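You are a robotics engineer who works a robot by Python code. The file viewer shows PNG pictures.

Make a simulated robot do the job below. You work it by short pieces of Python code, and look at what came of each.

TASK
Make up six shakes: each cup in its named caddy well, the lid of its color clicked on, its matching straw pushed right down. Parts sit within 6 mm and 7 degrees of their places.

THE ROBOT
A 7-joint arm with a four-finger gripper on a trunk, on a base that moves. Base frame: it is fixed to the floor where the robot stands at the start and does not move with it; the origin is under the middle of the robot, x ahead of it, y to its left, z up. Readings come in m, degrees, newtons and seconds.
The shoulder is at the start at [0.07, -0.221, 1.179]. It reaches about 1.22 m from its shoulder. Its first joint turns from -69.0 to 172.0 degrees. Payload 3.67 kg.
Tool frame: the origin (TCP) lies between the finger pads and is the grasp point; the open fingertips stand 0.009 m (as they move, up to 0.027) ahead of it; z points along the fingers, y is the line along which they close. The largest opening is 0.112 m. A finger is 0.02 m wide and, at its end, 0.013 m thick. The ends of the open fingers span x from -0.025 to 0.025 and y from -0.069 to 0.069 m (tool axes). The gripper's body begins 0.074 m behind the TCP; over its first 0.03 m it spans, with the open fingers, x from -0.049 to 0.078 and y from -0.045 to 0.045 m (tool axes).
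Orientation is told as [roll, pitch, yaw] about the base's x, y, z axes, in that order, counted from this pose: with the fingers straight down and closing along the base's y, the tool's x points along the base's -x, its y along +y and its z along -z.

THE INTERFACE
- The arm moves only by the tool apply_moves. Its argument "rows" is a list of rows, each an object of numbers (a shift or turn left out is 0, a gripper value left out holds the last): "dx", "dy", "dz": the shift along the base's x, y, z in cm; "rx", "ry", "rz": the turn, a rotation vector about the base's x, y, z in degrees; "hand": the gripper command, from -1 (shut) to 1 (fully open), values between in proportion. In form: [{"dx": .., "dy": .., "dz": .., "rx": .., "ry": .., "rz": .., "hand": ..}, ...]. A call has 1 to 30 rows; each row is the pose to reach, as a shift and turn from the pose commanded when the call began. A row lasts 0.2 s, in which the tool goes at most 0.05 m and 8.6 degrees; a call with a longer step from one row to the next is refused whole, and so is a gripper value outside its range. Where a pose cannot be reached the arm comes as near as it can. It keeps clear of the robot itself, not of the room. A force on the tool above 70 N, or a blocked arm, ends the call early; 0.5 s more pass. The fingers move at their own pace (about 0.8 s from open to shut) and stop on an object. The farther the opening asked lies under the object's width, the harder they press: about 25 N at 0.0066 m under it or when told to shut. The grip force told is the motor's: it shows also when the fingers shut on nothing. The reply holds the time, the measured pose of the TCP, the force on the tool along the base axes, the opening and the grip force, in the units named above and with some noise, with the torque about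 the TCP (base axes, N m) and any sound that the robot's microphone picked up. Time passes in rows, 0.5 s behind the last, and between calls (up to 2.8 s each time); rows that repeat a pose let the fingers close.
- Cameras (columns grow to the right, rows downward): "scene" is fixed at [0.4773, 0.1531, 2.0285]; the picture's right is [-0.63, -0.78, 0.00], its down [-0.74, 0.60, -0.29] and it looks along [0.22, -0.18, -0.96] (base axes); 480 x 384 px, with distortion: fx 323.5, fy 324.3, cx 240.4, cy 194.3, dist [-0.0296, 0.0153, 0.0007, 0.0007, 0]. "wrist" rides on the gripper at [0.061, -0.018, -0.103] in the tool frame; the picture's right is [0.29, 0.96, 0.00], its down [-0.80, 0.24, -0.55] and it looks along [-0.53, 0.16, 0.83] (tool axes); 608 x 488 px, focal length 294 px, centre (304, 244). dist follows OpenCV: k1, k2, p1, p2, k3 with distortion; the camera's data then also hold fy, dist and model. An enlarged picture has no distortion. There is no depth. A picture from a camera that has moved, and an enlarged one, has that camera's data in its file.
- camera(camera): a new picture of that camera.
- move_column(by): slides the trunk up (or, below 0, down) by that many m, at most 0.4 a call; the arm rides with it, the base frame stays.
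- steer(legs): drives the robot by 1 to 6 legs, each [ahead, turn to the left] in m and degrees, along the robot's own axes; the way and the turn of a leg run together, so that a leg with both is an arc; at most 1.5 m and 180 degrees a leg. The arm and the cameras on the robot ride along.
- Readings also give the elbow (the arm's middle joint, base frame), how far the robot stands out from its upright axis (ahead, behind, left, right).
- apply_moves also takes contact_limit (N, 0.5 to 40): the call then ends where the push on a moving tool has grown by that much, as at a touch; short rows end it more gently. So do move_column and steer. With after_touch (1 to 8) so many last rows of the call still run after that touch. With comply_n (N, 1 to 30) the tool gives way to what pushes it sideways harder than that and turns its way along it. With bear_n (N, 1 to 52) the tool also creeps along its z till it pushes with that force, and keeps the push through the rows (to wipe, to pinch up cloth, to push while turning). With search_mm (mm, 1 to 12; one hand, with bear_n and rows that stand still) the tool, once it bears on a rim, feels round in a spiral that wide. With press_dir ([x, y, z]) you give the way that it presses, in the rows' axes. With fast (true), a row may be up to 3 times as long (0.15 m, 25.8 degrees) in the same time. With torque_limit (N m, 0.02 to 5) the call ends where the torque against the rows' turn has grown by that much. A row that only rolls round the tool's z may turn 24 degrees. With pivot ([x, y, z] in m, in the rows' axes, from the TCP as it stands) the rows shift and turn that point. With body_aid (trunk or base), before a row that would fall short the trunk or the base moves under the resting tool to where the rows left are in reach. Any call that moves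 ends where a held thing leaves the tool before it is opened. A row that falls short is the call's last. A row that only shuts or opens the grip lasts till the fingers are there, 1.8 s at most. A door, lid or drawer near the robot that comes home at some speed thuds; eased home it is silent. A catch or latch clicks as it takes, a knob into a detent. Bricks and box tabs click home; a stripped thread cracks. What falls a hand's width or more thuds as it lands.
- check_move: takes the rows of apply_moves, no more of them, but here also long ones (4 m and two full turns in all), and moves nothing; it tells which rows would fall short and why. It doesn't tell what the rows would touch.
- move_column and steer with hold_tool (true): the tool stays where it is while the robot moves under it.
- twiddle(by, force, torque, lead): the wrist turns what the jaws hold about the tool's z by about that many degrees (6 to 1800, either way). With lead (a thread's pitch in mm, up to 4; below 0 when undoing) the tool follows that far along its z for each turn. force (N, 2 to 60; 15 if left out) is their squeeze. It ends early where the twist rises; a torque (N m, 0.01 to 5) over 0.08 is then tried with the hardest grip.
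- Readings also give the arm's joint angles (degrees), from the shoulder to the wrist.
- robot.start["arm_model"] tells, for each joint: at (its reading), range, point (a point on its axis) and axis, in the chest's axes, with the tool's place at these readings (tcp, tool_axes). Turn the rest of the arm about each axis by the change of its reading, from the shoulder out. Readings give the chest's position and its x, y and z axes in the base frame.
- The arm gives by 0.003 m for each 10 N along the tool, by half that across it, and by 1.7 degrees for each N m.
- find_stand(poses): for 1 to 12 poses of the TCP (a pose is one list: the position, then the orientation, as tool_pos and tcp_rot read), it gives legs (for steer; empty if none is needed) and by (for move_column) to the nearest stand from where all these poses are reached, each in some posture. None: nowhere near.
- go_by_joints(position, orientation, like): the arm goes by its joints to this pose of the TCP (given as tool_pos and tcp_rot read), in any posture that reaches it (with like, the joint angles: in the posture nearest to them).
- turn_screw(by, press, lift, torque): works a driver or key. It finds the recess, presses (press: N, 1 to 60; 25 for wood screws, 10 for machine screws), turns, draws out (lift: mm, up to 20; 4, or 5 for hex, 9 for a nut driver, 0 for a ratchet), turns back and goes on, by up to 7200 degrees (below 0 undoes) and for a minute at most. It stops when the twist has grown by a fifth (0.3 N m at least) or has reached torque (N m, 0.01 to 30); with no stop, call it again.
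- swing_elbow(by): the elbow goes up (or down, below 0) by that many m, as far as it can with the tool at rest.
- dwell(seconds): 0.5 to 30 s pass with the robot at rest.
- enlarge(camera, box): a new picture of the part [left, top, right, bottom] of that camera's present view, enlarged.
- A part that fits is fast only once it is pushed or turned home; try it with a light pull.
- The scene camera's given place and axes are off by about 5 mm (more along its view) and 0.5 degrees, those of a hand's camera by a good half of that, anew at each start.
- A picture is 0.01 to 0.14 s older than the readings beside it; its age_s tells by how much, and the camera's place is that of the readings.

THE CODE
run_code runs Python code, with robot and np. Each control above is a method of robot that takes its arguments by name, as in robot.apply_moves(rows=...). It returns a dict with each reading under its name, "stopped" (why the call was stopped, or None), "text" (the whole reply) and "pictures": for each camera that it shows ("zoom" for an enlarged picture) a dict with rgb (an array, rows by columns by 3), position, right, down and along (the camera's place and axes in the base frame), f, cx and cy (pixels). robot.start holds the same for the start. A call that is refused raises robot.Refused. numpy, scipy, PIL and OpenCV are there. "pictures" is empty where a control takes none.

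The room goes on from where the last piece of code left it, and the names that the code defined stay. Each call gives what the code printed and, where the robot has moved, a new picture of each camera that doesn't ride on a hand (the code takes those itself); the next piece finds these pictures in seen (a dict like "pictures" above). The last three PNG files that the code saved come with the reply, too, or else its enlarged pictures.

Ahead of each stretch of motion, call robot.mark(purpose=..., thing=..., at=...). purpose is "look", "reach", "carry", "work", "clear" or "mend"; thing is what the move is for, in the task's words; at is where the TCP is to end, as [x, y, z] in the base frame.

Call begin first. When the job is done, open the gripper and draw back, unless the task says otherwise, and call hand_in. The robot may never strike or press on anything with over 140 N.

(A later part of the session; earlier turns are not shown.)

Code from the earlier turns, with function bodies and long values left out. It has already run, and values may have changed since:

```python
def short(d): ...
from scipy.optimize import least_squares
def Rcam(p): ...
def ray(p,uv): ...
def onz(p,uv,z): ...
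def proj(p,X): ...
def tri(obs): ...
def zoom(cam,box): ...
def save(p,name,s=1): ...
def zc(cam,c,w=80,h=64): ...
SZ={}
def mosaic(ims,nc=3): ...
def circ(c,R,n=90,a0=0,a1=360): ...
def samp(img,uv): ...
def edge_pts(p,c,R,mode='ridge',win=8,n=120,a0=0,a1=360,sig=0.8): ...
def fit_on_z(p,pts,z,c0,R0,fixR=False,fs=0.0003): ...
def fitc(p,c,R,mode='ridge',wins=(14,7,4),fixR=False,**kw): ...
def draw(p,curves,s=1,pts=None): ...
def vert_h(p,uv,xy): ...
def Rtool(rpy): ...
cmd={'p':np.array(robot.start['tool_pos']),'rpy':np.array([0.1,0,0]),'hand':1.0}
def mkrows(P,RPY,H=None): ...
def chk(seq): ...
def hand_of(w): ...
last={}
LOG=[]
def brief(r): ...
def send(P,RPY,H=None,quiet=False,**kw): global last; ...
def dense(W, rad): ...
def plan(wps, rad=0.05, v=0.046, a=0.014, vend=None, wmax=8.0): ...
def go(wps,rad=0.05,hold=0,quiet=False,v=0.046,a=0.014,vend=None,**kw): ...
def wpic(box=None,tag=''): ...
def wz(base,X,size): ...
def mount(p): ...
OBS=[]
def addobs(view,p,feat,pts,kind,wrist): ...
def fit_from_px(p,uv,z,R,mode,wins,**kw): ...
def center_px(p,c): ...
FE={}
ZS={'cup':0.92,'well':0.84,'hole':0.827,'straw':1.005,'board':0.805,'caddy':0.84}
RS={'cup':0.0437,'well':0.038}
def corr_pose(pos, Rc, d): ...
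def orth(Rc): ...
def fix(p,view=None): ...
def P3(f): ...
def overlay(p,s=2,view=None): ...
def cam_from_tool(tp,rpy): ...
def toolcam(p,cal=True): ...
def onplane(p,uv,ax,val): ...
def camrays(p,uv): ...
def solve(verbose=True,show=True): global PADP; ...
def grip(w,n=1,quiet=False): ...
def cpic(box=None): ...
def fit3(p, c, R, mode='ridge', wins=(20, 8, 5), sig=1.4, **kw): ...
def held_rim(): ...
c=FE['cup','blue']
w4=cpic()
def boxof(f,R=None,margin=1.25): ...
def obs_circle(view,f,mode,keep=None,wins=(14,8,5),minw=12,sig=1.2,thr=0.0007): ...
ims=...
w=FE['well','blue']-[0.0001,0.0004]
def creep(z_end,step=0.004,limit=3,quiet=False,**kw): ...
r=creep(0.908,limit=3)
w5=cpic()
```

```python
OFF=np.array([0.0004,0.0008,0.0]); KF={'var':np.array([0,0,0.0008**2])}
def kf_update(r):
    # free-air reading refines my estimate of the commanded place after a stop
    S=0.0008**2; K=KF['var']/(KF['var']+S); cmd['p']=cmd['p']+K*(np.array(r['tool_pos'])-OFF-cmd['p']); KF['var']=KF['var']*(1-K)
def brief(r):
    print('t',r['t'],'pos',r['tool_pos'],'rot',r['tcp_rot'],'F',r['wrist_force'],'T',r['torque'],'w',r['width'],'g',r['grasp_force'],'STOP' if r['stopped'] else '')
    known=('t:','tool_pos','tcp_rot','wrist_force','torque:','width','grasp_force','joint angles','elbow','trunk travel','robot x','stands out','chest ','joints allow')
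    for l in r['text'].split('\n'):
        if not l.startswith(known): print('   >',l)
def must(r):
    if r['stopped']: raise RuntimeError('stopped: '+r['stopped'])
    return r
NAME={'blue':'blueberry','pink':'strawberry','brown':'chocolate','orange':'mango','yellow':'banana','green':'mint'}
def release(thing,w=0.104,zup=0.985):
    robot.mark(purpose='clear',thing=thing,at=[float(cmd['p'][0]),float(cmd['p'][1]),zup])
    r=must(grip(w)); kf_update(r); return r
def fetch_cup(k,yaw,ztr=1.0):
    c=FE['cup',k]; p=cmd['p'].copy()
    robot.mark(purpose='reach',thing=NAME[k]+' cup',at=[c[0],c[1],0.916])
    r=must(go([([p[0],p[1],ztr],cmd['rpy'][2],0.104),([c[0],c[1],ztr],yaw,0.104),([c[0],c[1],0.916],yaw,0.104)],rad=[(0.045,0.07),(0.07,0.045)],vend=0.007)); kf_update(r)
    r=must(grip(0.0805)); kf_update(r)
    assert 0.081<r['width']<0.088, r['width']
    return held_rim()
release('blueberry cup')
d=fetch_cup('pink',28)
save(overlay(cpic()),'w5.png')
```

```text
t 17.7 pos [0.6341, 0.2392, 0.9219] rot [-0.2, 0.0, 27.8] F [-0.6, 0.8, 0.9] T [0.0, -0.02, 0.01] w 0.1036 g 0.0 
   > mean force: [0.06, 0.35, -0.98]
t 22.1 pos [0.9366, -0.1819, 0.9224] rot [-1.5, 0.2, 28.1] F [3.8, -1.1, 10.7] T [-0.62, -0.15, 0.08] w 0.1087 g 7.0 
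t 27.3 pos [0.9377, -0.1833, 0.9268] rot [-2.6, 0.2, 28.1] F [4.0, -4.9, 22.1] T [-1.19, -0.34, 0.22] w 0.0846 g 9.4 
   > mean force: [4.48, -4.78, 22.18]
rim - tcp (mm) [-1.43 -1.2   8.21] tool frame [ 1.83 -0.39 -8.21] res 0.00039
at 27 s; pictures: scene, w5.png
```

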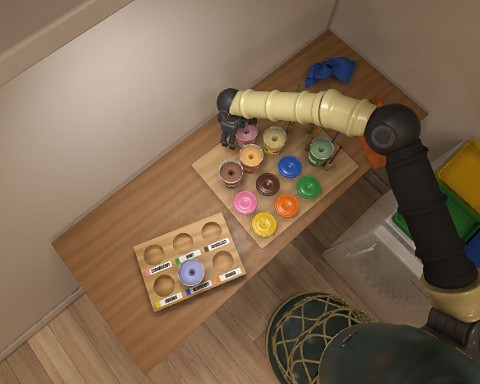

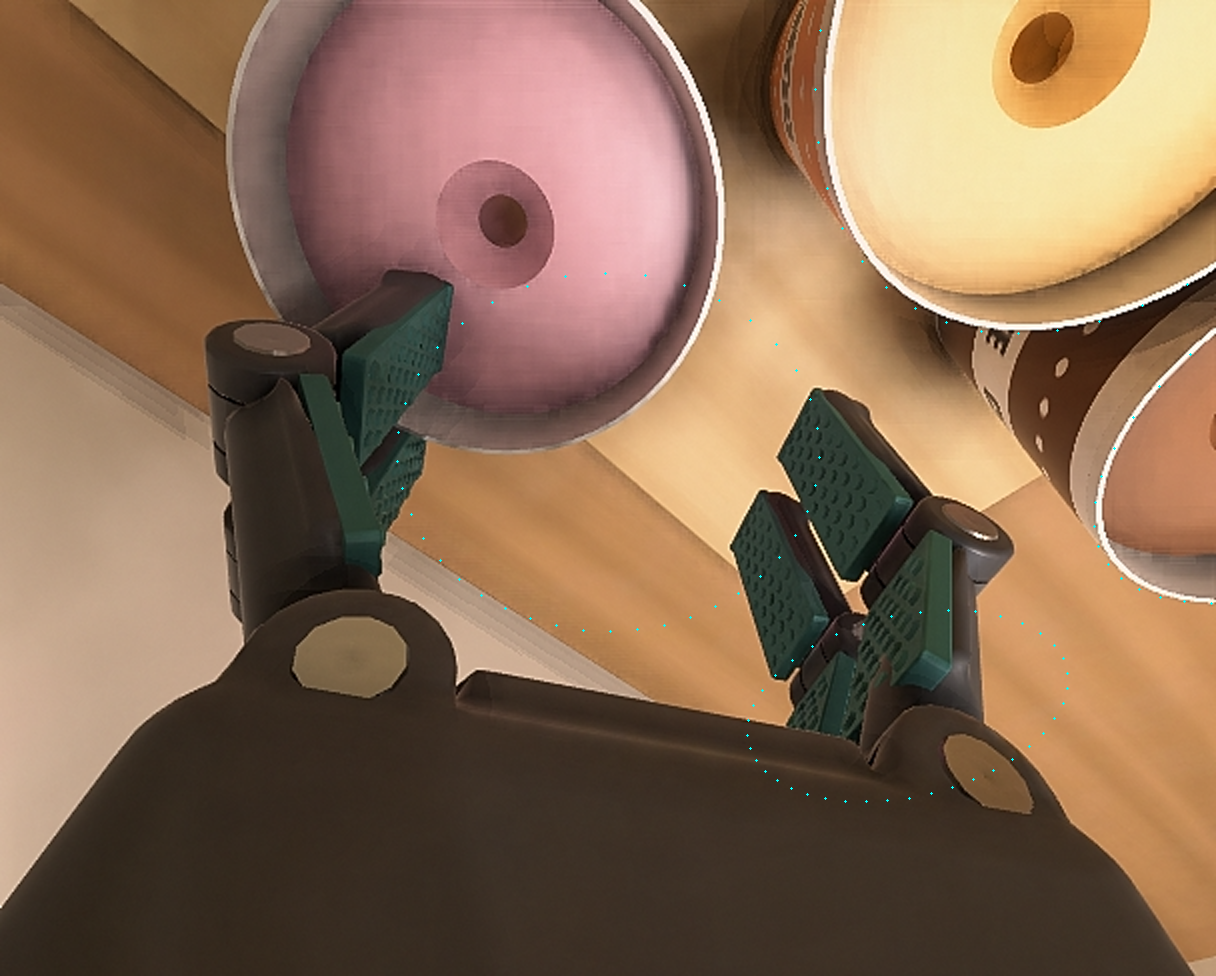

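```python
print(LOG[-3]); print('--'); print(LOG[-2]); print('--'); print(LOG[-1]); print(cmd)
z=zc('scene',(245,138)); q=fix(z)
c,R,pts,e=fitc(q,onz(fix(seen['scene']),(247,133),ZS['cup']),.0433,'ridge',(14,8,4),fixR=True); print(c,np.median(e))
save(draw(q,[circ(c,R,40),circ(P3(('cup','pink')),R,40),circ([c[0],c[1],ZS['board']],.031,40)],2),'m1.png')
save(wpic([100,0,400,241]),'m2.png',1.5)
sv=dict(cmd); cmd.update(p=np.array([0.6324,0.2385,0.921]),rpy=np.array([0,0,28.]))
Q=plan([([0.6324,0.2385,1.0],28,0.104),([.936,-.1816,1.0],28,0.104),([.936,-.1816,0.916],28,0.104)],rad=[(0.045,0.07),(0.07,0.045)],vend=0.007); print(Q[:,:3]); cmd.update(sv)
```

```text
t: 17.7
tool_pos: [0.6341, 0.2392, 0.9219]
tcp_rot: [-0.2, 0.0, 27.8]
wrist_force: [-0.6, 0.8, 0.9]
mean force: [0.06, 0.35, -0.98]
torque: [0.0, -0.02, 0.01]
width: 0.1036
grasp_force: 0.0
joint angles: [131.3, -16.1, 40.0, 95.4, -31.4, -41.6, 35.2]
elbow: [0.4577, -0.0557, 1.4811]
joints allow a turn about the tool's z of: [10.0, -230.0]
trunk travel left (down, up): [-0.627, 0.213]
robot x, y, heading: [-0.0034, -0.0059, -0.3]
stands out: [0.696, 0.28, 0.315, 0.304]
chest position: [-0.0002, 0.0004, 1.1786]
chest axes: [[1.0, 0.0, -0.0002], [0.0, 1.0, 0.0], [0.0002, 0.0, 1.0]]
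--
t: 22.1
tool_pos: [0.9366, -0.1819, 0.9224]
tcp_rot: [-1.5, 0.2, 28.1]
wrist_force: [3.8, -1.1, 10.7]
torque: [-0.62, -0.15, 0.08]
width: 0.1087
grasp_force: 7.0
joint angles: [116.2, 13.6, 28.4, 68.6, -39.5, -57.9, -3.2]
elbow: [0.5423, -0.3271, 1.3732]
joints allow a turn about the tool's z of: [220.0, -180.0]
trunk travel left (down, up): [-0.627, 0.213]
robot x, y, heading: [-0.0034, -0.0059, -0.3]
stands out: [1.001, 0.28, 0.3, 0.417]
chest position: [-0.0004, 0.0006, 1.1785]
chest axes: [[1.0, 0.0, 0.0004], [0.0, 1.0, 0.0002], [-0.0004, -0.0002, 1.0]]
--
t: 27.3
tool_pos: [0.9377, -0.1833, 0.9268]
tcp_rot: [-2.6, 0.2, 28.1]
wrist_force: [4.0, -4.9, 22.1]
mean force: [4.48, -4.78, 22.18]
torque: [-1.19, -0.34, 0.22]
width: 0.0846
grasp_force: 9.4
joint angles: [116.7, 13.2, 27.9, 68.7, -39.9, -58.0, -2.8]
elbow: [0.5403, -0.3255, 1.3791]
joints allow a turn about the tool's z of: [220.0, -180.0]
trunk travel left (down, up): [-0.627, 0.213]
robot x, y, heading: [-0.0034, -0.0059, -0.3]
stands out: [1.0, 0.28, 0.3, 0.414]
chest position: [-0.0008, -0.0009, 1.1781]
chest axes: [[1.0, 0.0, 0.0013], [0.0, 1.0, 0.0002], [-0.0013, -0.0002, 1.0]]
{'p': array([ 0.936 , -0.1816,  0.9203]), 'rpy': array([ 0.,  0., 28.]), 'hand': 0.4375}
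[ 0.9004 -0.2238  0.9244] 0.0007124055355250125
[[ 0.6324  0.2385  0.9287]
 [ 0.6324  0.2385  0.9499]
 [ 0.6381  0.2307  0.9822]
 [ 0.6618  0.1979  0.9989]
 [ 0.6882  0.1612  1.    ]
 [ 0.7147  0.1246  1.    ]
 [ 0.7412  0.0879  1.    ]
 [ 0.7677  0.0513  1.    ]
 [ 0.7942  0.0146  1.    ]
 [ 0.8207 -0.022   1.    ]
 [ 0.8472 -0.0587  1.    ]
 [ 0.8737 -0.0953  1.    ]
 [ 0.8995 -0.131   0.9999]
 [ 0.9211 -0.161   0.9929]
 [ 0.9341 -0.179   0.9723]
 [ 0.936  -0.1816  0.9484]
 [ 0.936  -0.1816  0.9308]
 [ 0.936  -0.1816  0.92  ]
 [ 0.936  -0.1816  0.916 ]]
at 27 s; pictures: m1.png, m2.png
```

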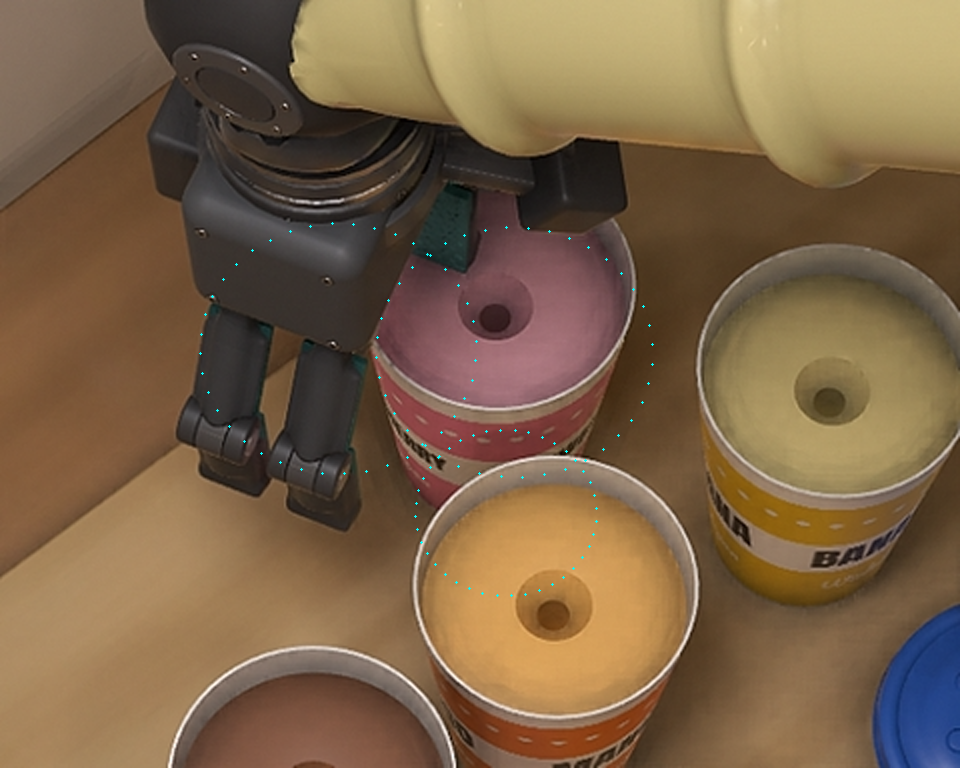

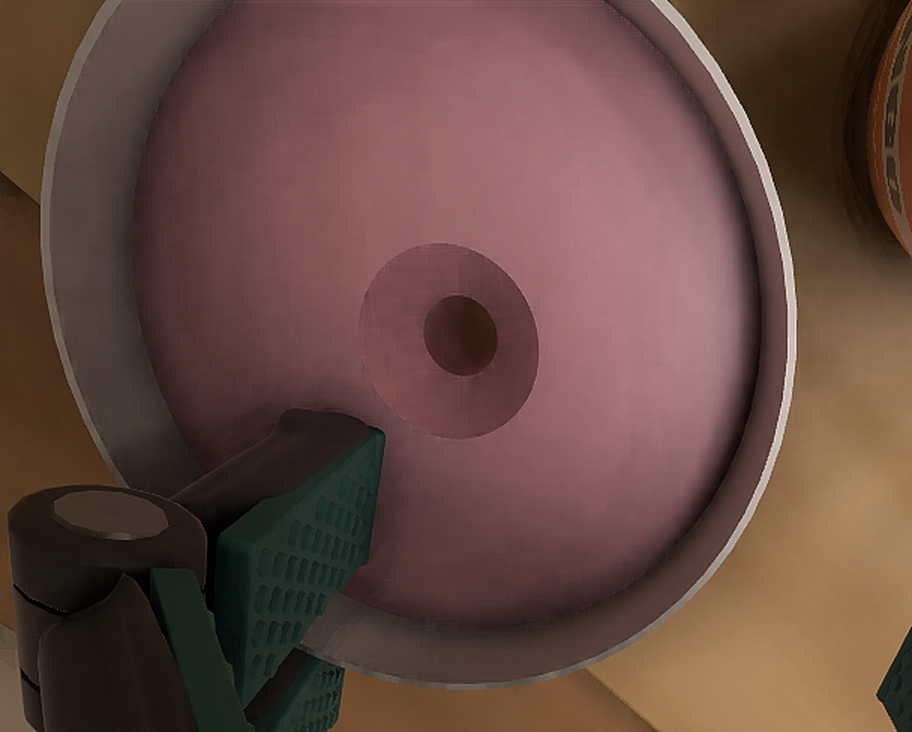

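```python
cmd['p'][2]=0.916; KF['var']=np.array([0,0,0.0006**2])
robot.mark(purpose='mend',thing='strawberry cup',at=[0.936,-0.1816,0.985])
r=must(go([([0.936,-0.1816,0.985],28,None)],a=0.004,v=0.015,vend=0.008)); kf_update(r)
print(r['text'])
save(overlay(cpic()),'w5.png')
```

```text
t 29.8 pos [0.9352, -0.1818, 0.9852] rot [-0.3, 0.1, 27.8] F [0.8, 0.8, 0.8] T [0.01, -0.03, -0.01] w 0.0805 g 0.2 
t: 29.8
tool_pos: [0.9352, -0.1818, 0.9852]
tcp_rot: [-0.3, 0.1, 27.8]
wrist_force: [0.8, 0.8, 0.8]
torque: [0.01, -0.03, -0.01]
width: 0.0805
grasp_force: 0.2
joint angles: [119.9, 14.8, 30.0, 68.8, -38.2, -62.4, -3.8]
elbow: [0.5241, -0.3371, 1.4071]
joints allow a turn about the tool's z of: [220.0, -180.0]
trunk travel left (down, up): [-0.627, 0.213]
robot x, y, heading: [-0.0034, -0.0059, -0.3]
stands out: [0.999, 0.28, 0.3, 0.428]
chest position: [0.0007, 0.0001, 1.1788]
chest axes: [[1.0, 0.0, -0.0003], [0.0, 1.0, 0.0004], [0.0003, -0.0004, 1.0]]
at 30 s; pictures: scene, w5.png
```

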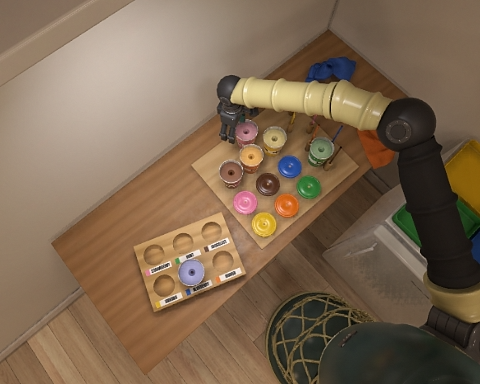

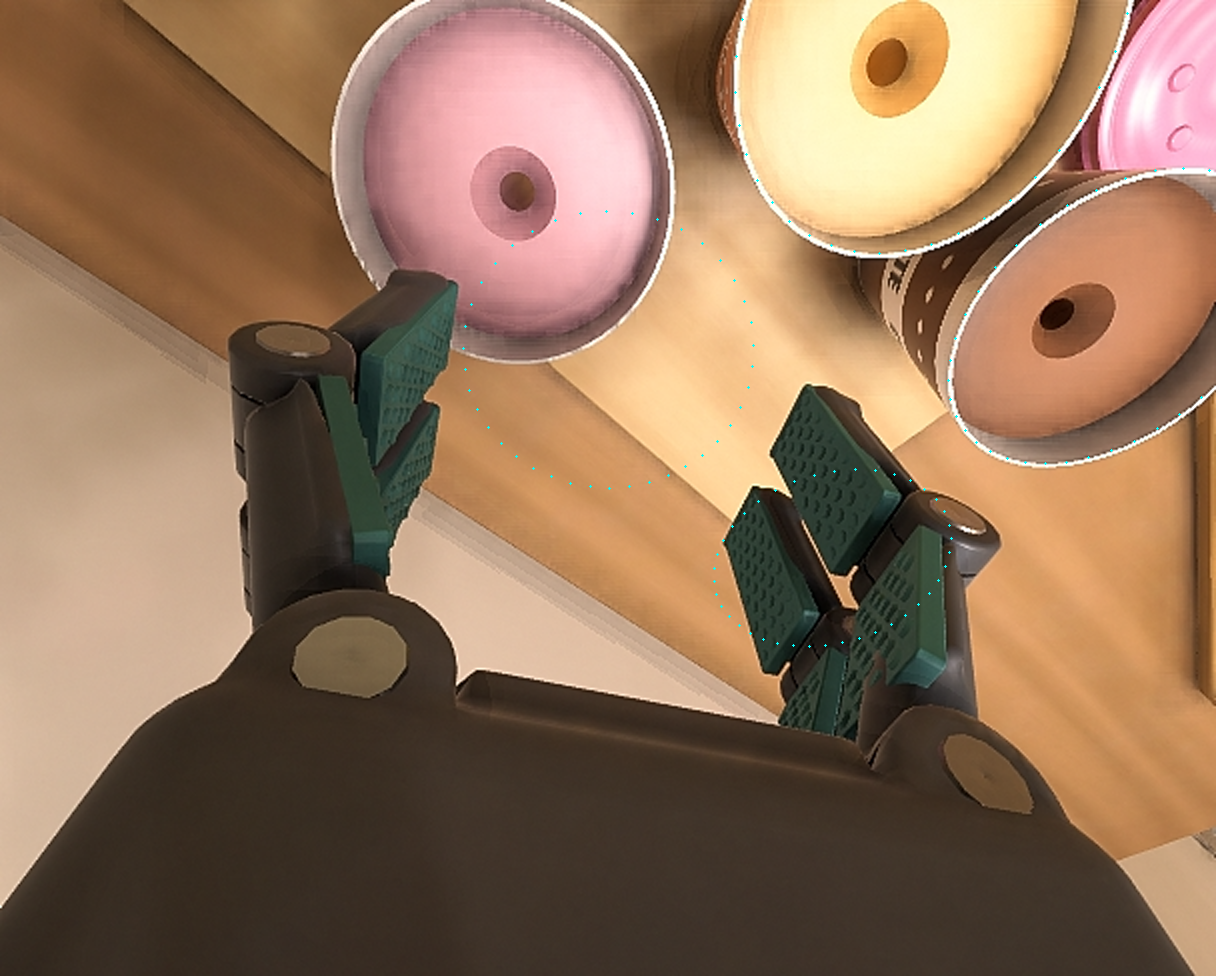

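```python
def locate(f,guess=None,wins=(25,10,5),mode='ridge',R=None,sig=1.5,z=None):
    g=P3(f) if guess is None else np.r_[guess[:2],ZS[f[0]] if z is None else z]
    R=R or RS[f[0]]
    q=fix(cpic()); u=proj(q,circ(g,R,24)); lo=u.min(0); hi=u.max(0); c=(lo+hi)/2
    w=max(hi[0]-lo[0],(hi[1]-lo[1])*608/488)*1.3; w=min(max(w,102),608); h=w*488/608
    l=float(np.clip(c[0]-w/2,0,608-w)); t=float(np.clip(c[1]-h/2,0,488-h))
    p=fix(cpic([l,t,l+w,t+h])); c,pts,e=fit3(p,g,R,mode,wins,sig)
    print(f,'at',c,'shift mm',((c-g)*1000).round(1),'res',np.median(e).round(5),'inl',(e<0.0005).mean().round(2),len(e))
    return c,draw(p,[circ(c,R,40)]),np.median(e)
g=onz(fix(cpic()),(252,80),ZS['cup'])
c,im,_=locate(('cup','pink'),g); c2,im2,_=locate(('cup','orange')); c3,im3,_=locate(('cup','brown'))
save(mosaic([im,im2,im3]),'m1.png')
OBS[:]=[((o[0],('cup','pink0'),o[2],o[3]) if o[1]==('cup','pink') else o) for o in OBS]; FE['cup','pink0']=FE['cup','pink'].copy()
FE['cup','pink']=c[:2].copy()
def clear_fingers(c,yaw,w,others):
    Rt=Rtool([0,0,yaw])[:2,:2]; out=[]
    for o,R in others:
        l=np.abs(Rt.T@(np.array(o[:2])-c[:2])); dx=max(l[0]-0.025,0); dy=max(l[1]-(w/2+0.013),0); out.append(np.hypot(dx,dy)-R)
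    return np.array(out)
for y in range(-20,100,10): print(y,clear_fingers(c,y,0.104,[(FE['cup',k],.044) for k in('orange','yellow','brown')]).round(3))
```

```text
('cup', 'pink') at [ 0.9225 -0.2322  0.9241] shift mm [ 7.5  6.4 -0.3] res 6e-05 inl 0.95 106
('cup', 'orange') at [ 0.8311 -0.1823  0.9245] shift mm [0.3 0.7 0.1] res 1e-05 inl 1.0 69
('cup', 'brown') at [ 0.8279 -0.0845  0.9248] shift mm [0.  0.7 0.4] res 6e-05 inl 1.0 86
-20 [0.034 0.002 0.077]
-10 [0.03  0.011 0.069]
0 [0.023 0.021 0.064]
10 [0.013 0.031 0.061]
20 [0.002 0.038 0.062]
30 [-0.006  0.042  0.066]
40 [-0.01   0.042  0.065]
50 [-0.007  0.039  0.062]
60 [-0.005  0.033  0.062]
70 [-0.006  0.024  0.066]
80 [-0.009  0.013  0.073]
90 [-0.008  0.004  0.082]
at 30 s; pictures: m1.png
```

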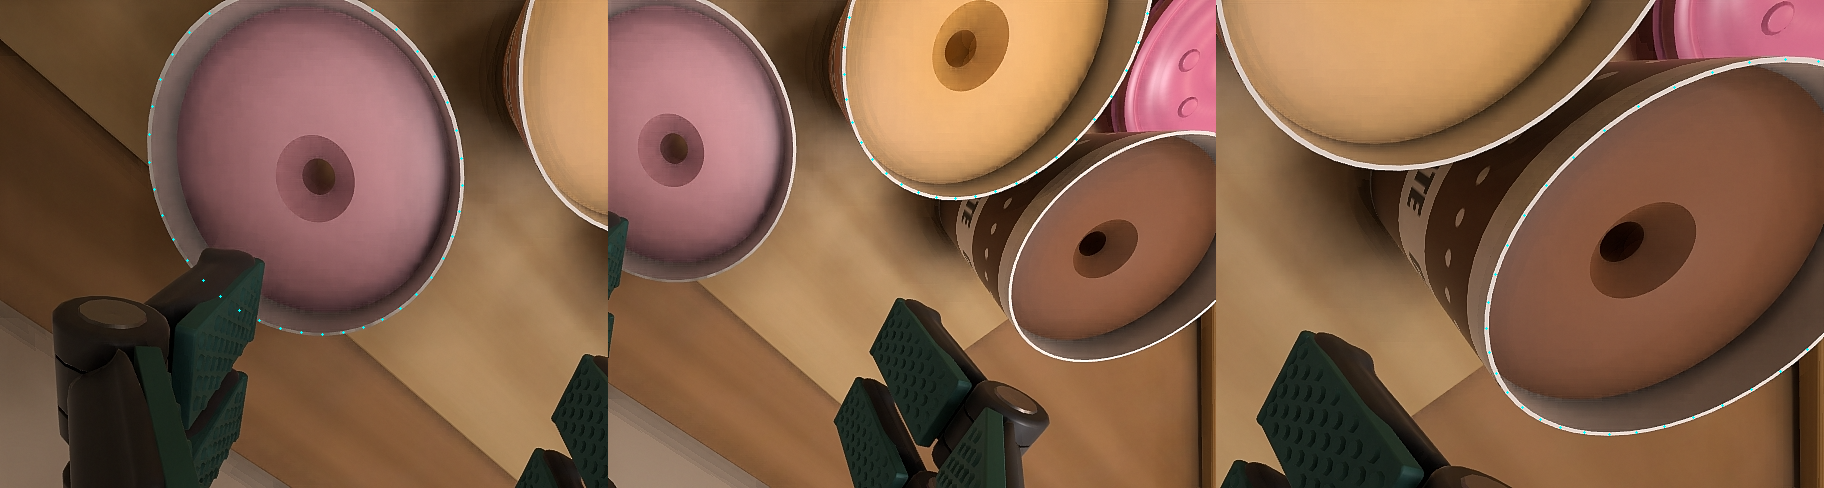

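```python
def arrived(r,tol=0.004):
    must(r); e=np.array(r['tool_pos'])-OFF-cmd['p']
    if np.linalg.norm(e)>tol: raise RuntimeError('off target %s'%e)
    kf_update(r); return r
c=FE['cup','pink']
robot.mark(purpose='reach',thing='strawberry cup',at=[c[0],c[1],0.916])
r=arrived(go([([c[0],c[1],0.975],3,0.104)],v=0.03,a=0.008)); print(r['elbow'])
cc,im,e=locate(('cup','pink'))
assert np.linalg.norm(cc[:2]-c)<0.003
def down_grip_cup(c,yaw):
    r=arrived(go([([c[0],c[1],0.916],yaw,None)],v=0.022,a=0.007))
    assert abs(r['wrist_force'][2])<3,r['wrist_force']
    r=must(grip(0.0805)); assert 0.081<r['width']<0.088 and abs(r['wrist_force'][2])<5, r['width']
    return held_rim()
d=down_grip_cup(cc,3); print(last['elbow'])
save(overlay(cpic()),'w5.png')
```

```text
t 31.7 pos [0.923, -0.2307, 0.9748] rot [0.1, 0.0, 3.0] F [0.3, -0.5, -0.5] T [0.03, 0.01, -0.01] w 0.1032 g 0.0 
[0.5134, -0.3504, 1.4211]
('cup', 'pink') at [ 0.9224 -0.2336  0.9246] shift mm [-0.1 -1.4  0.2] res 5e-05 inl 1.0 120
t 33.2 pos [0.9215, -0.2319, 0.9141] rot [0.1, 0.1, 3.1] F [0.9, -0.5, -0.8] T [0.0, 0.05, -0.02] w 0.1032 g 0.1 
t 34.4 pos [0.9207, -0.2323, 0.9152] rot [0.0, 0.1, 3.1] F [1.1, -0.6, 1.5] T [-0.04, 0.0, 0.04] w 0.0852 g 14.8 
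   > mean force: [0.56, -0.36, 0.23]
rim - tcp (mm) [-0.08 -0.11  8.85] tool frame [ 0.09 -0.11 -8.85] res 7e-05
[0.5286, -0.3497, 1.3878]
at 34 s; pictures: scene, w5.png
```

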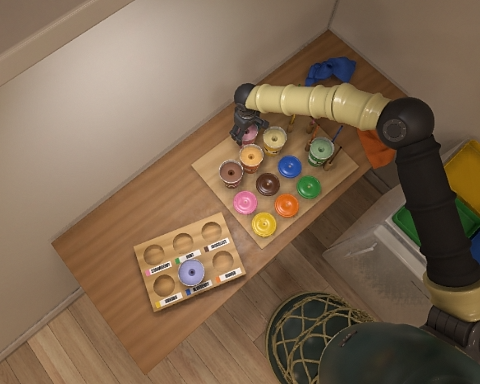

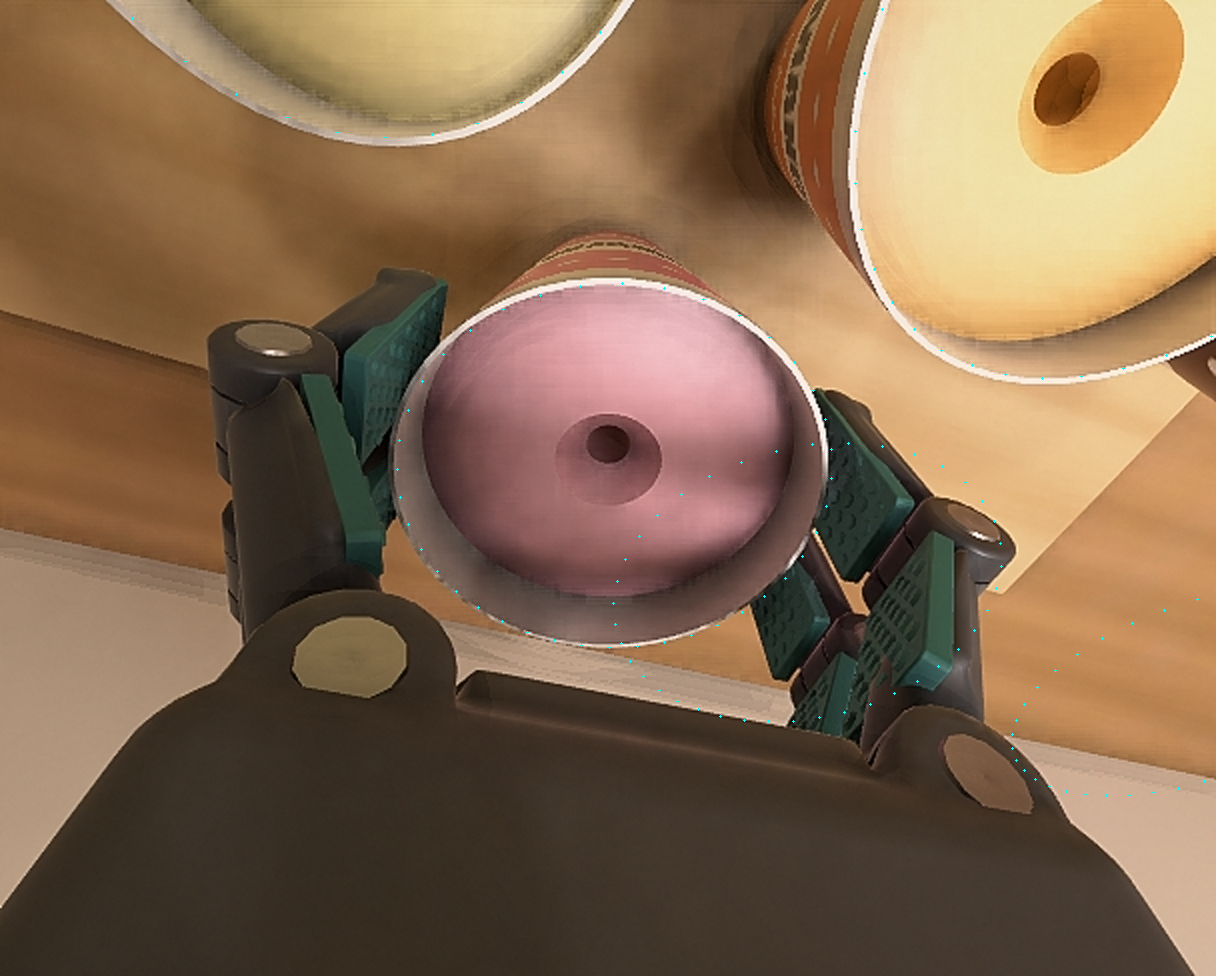

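```python
def carry_cup(k,yaw=28,ztr=1.075,zend=1.055):
    p=cmd['p'].copy(); w=FE['well',k]
    robot.mark(purpose='carry',thing=NAME[k]+' cup',at=[w[0],w[1],0.921])
    r=arrived(go([([p[0],p[1],ztr],cmd['rpy'][2],None),([w[0],w[1],ztr],yaw,None),([w[0],w[1],zend],yaw,None)],rad=[(0.045,0.07),(0.06,0.02)],v=0.04,a=0.010))
    assert r['wrist_force'][2]<-1.5
    return held_rim()
d=carry_cup('pink'); print(last['elbow'],last['joint angles'])
del FE['cup','pink0']; OBS[:]=[o for o in OBS if o[1]!=('cup','pink0')]
save(overlay(cpic()),'w5.png')
```

```text
t 39.7 pos [0.7727, 0.3138, 1.0557] rot [0.0, 0.0, 28.0] F [0.5, -1.4, -3.0] T [0.02, 0.0, -0.02] w 0.0852 g 14.4 
rim - tcp (mm) [ 0.01 -0.02  9.  ] tool frame [-0.   -0.02 -9.  ] res 0.0001
[0.4905, -0.0415, 1.431] [124.1, -16.9, 46.2, 63.8, -31.6, -67.4, 26.2]
at 40 s; pictures: scene, w5.png
```

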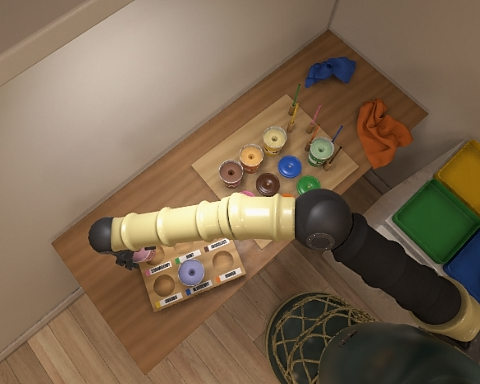

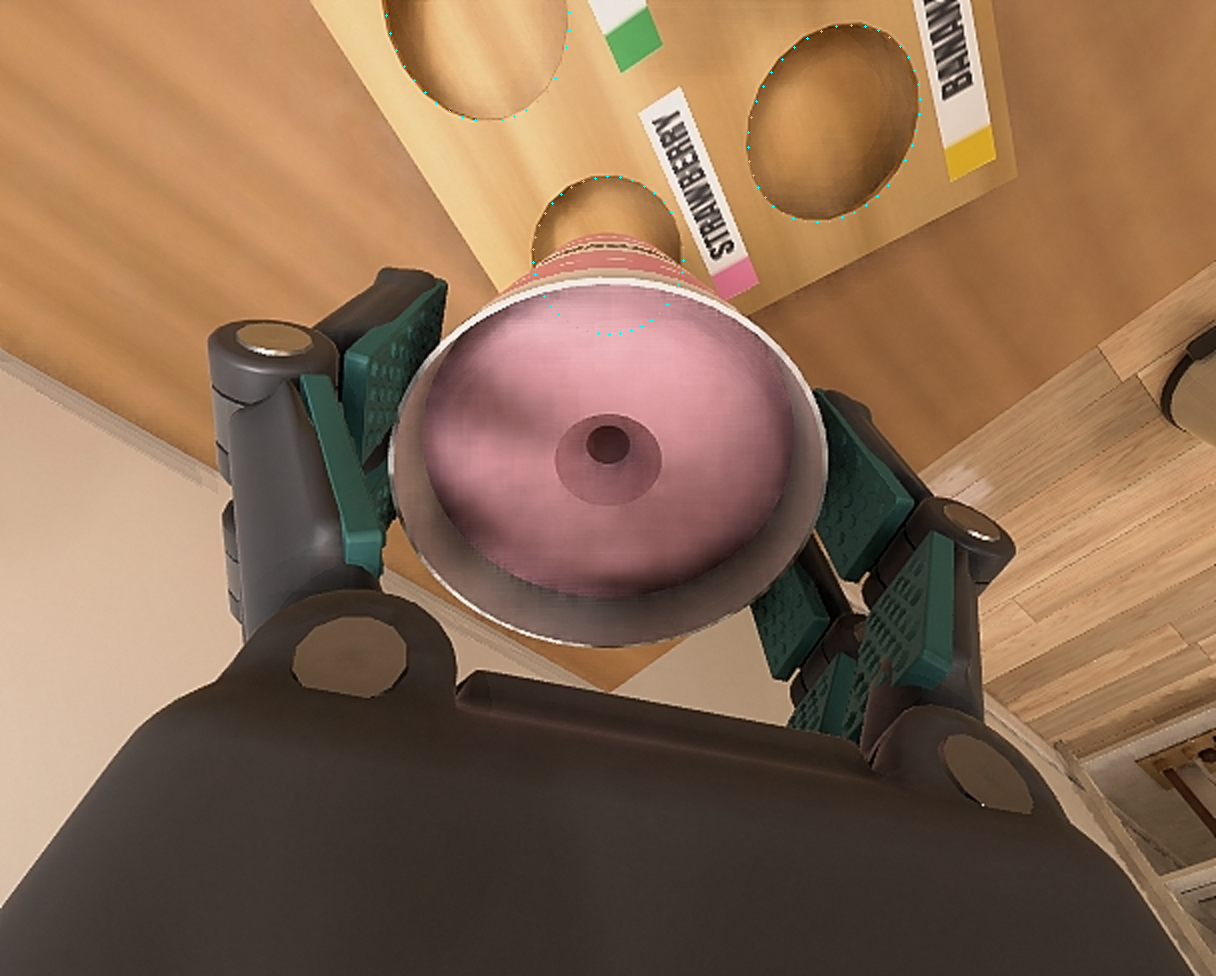

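```python
ims=[obs_circle('w6',('well','green'),'edge'),obs_circle('w6',('well','yellow'),'edge'),obs_circle('w6',('well','pink'),'edge',keep=lambda u:u[:,1]<128)]
keep=FE['cup','pink'].copy(); solve(show=False); print({k:FE['well',k] for k in NAME})
PLACED={'blue':np.array([0.6324,0.2385])}
def lower_cup(k,d):
    w=FE['well',k]-d[:2]; yaw=cmd['rpy'][2]
    r=arrived(go([([w[0],w[1],1.0],yaw,None),([w[0],w[1],0.929],yaw,None)],rad=0.03,v=0.03,a=0.009,vend=0.005))
    assert r['wrist_force'][2]<-1,r['wrist_force']
    r=creep(0.913,step=0.003,limit=3.0)
    assert r['stopped'] and r['tool_pos'][2]<0.9235
    KF['var'][2]=0.0008**2; PLACED[k]=FE['well',k].copy()
lower_cup('pink',d)
```

```text
w6 ('well', 'green') [0.7418 0.2053 0.8562] 0.00011 63 1.0
w6 ('well', 'yellow') [0.664  0.343  0.8562] 0.00012 120 1.0
w6 ('well', 'pink') [0.7732 0.3105 0.8562] 0.00012 58 0.97
cost 42.3 scene [-4.09 -0.78  9.61  0.13  0.11 -0.21] wrist [ 0.15 -1.62 -5.65  0.02 -0.24  0.24] +- [0.29 0.59 1.55 0.08 0.08 0.08] cam [ 0.0653 -0.0191 -0.1068] pads [0.0558 0.0252 0.0047 0.009 ]
   w0 [ 0.07  0.18  0.03 -0.07 -0.   -0.05]
   w1 [-0.26 -0.64 -0.17  0.08  0.01  0.13]
   w2 [ 0.13  0.04  0.53  0.02 -0.17  0.08]
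   w4 [-0.17  0.33 -0.59 -0.01  0.05 -0.26]
   w6 [ 0.21  0.04  0.1  -0.03  0.02  0.07]
{'board': (0.8056, 0.0018), 'cup': (0.9246, 0.0016), 'hole': (0.8301, 0.0016), 'straw': (1.0071, 0.0019), 'well': (0.8565, 0.0016)} {'cup': 0.0433, 'well': 0.0372}
[('s', ('board', 0), 0.52)]
{'blue': array([0.6326, 0.2385]), 'pink': array([0.773, 0.311]), 'brown': array([0.7098, 0.1008]), 'orange': array([0.6009, 0.1335]), 'yellow': array([0.6639, 0.3436]), 'green': array([0.7415, 0.2059])}
t 41.8 pos [0.7721, 0.312, 0.9295] rot [0.2, -0.1, 27.9] F [-0.3, 1.1, -2.7] T [0.08, 0.06, 0.01] w 0.0852 g 14.6 
t 42.9 pos [0.7724, 0.3126, 0.9253] rot [0.2, -0.1, 27.9] F [-0.7, 1.6, -4.2] T [0.06, 0.03, 0.02] w 0.0852 g 14.6 STOP
   > stopped in row 3: the force on the tool changed by as much as was asked; the commanded pose now lies on the row's line, as far along as the tool got
Traceback (most recent call last):
  File "code28", line 12, in <module>
    lower_cup('pink',d)
    ~~~~~~~~~^^^^^^^^^^
  File "code28", line 10, in lower_cup
    assert r['stopped'] and r['tool_pos'][2]<0.9235
           ^^^^^^^^^^^^^^^^^^^^^^^^^^^^^^^^^^^^^^^^
AssertionError
at 43 s; pictures: scene, 126_zoom.png, 128_zoom.png, 130_zoom.png
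```

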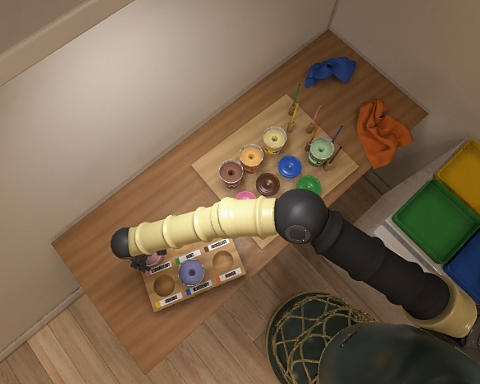

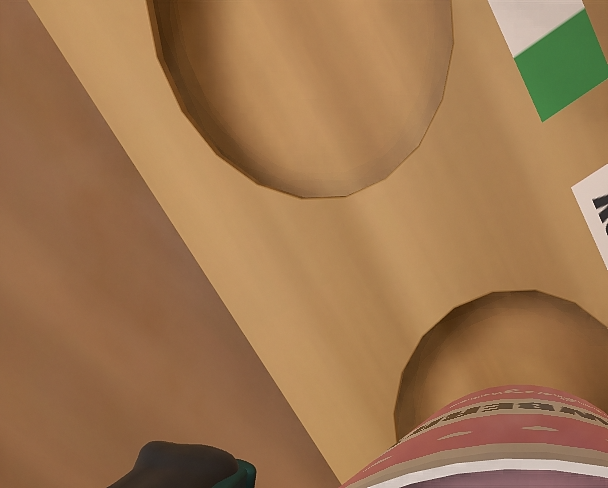

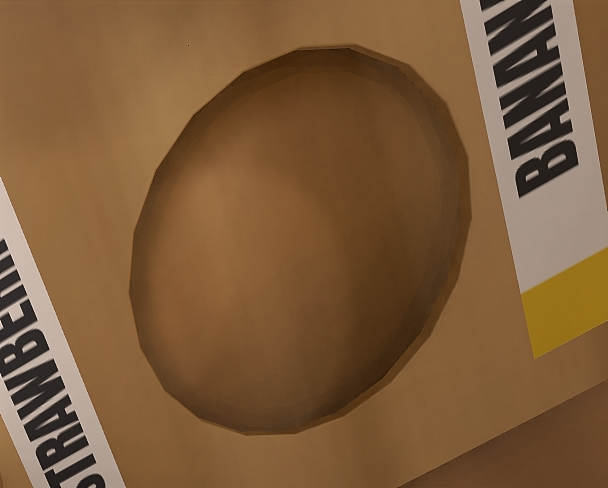

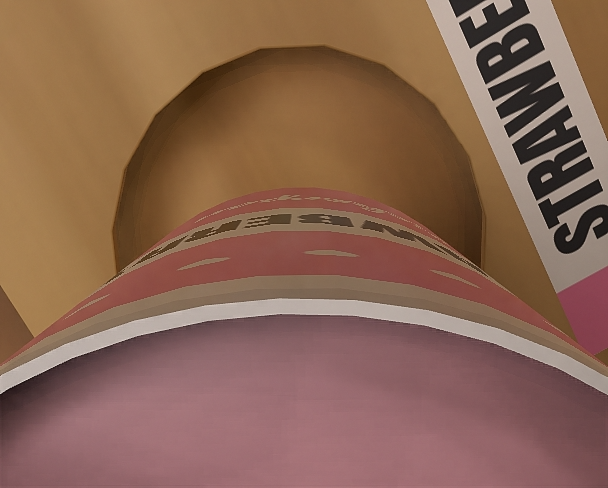

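```python
KF['var'][2]=0.0008**2
p=cmd['p']+[-0.0004,0.0007,0]
P=[[p[0],p[1],z] for z in np.arange(p[2]-0.002,0.9145,-0.002)]
r=send(P,[cmd['rpy']]*len(P),contact_limit=5)
if r['stopped']: cmd['p'][:2]=p[:2]; cmd['rpy']=np.array([0,0,28.])
held_rim(); print(cmd)
```

```text
t 44.0 pos [0.7728, 0.3128, 0.9253] rot [0.2, -0.1, 27.9] F [-0.1, -0.1, -1.9] T [0.05, 0.02, 0.05] w 0.0852 g 14.3 STOP
   > stopped in row 3: the force on the tool changed by as much as was asked; the commanded pose now lies on the row's line, as far along as the tool got
rim - tcp (mm) [0.2  0.46 8.41] tool frame [-0.39  0.31 -8.41] res 0.00019
{'p': array([0.7726, 0.3117, 0.9253]), 'rpy': array([ 0.,  0., 28.]), 'hand': 0.4375}
at 44 s; pictures: scene, 138_zoom.png
```

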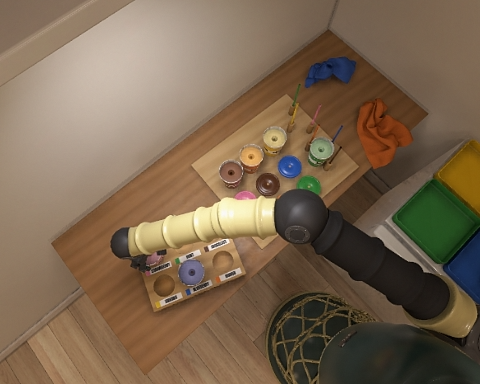

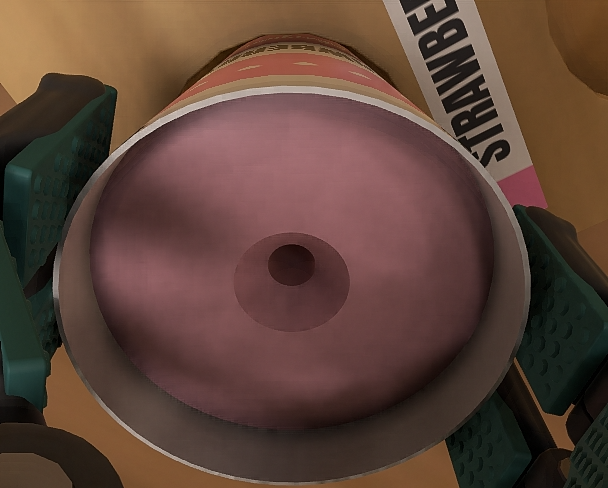

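```python
def fit5(p,c,R,mode='ridge',wins=(20,8,5),sig=1.4,tilt=(0,0),**kw):
    c0,pts,e=fit3(p,c,R,mode,wins,sig,**kw)
    D=ray(p,pts); o=np.array(p['position'])
    def f(v):
        n=np.array([v[3],v[4],1.]); n/=np.linalg.norm(n); t=((v[:3]-o)@n)/(D@n); X=o+D*t[:,None]
        return np.linalg.norm(X-v[:3],axis=1)-R
    r=least_squares(f,np.r_[c0,0,0],loss='cauchy',f_scale=0.0002,x_scale=[.001]*3+[.01]*2)
    return r.x[:3],np.degrees(r.x[3:]),np.median(np.abs(f(r.x)))
p=fix(cpic([170,100,450,100+280*488/608])); print(fit5(p,cmd['p']+[0,0,0.0087],RS['cup']))
print(fit5(fix(cpic([0,0,608,488])),cmd['p']+[0,0,0.0087],RS['cup'],wins=(6,4),sig=0.8))
ims=[]
for k in ('yellow','green'):
    c,im,e=locate(('well',k),wins=(12,8,5),mode='edge'); ims.append(im)
save(overlay(cpic()),'w5.png')
z=fix(zc('scene',(191,272)))
c,pts,e=fit3(z,np.r_[PLACED['blue'],0.93],RS['cup'],wins=(8,4),sig=0.8); print('blue cup in scene',c,np.median(e))
for k in ('brown','orange','yellow'):
    print(k,fit3(fix(SZ['cup',k]),P3(('cup',k)),RS['cup'],wins=(8,4),sig=0.8)[0])
z2=fix(zc('scene',(150,255)))
save(mosaic([z['rgb'],z2['rgb']],2),'m2.png',2)
save(cpic([230,90,380,210]),'m1.png',1.5)
```

```text
(array([0.7727, 0.312 , 0.9343]), array([0.5245, 0.5981]), np.float64(0.00010139263512031968))
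(array([0.7728, 0.3119, 0.9341]), array([0.3507, 0.0483]), np.float64(0.00010582541083005784))
('well', 'yellow') at [0.6638 0.3443 0.8553] shift mm [-0.1  0.7 -1.3] res 0.00013 inl 0.95 98
('well', 'green') at [0.7411 0.2069 0.857 ] shift mm [-0.4  1.   0.5] res 9e-05 inl 0.96 50
blue cup in scene [0.6322 0.2381 0.9274] 1.381229131057135e-05
brown [ 0.828  -0.0854  0.9239]
orange [ 0.8312 -0.1835  0.9233]
yellow [ 0.8329 -0.2989  0.9228]
at 44 s; pictures: w5.png, m2.png, m1.png
```

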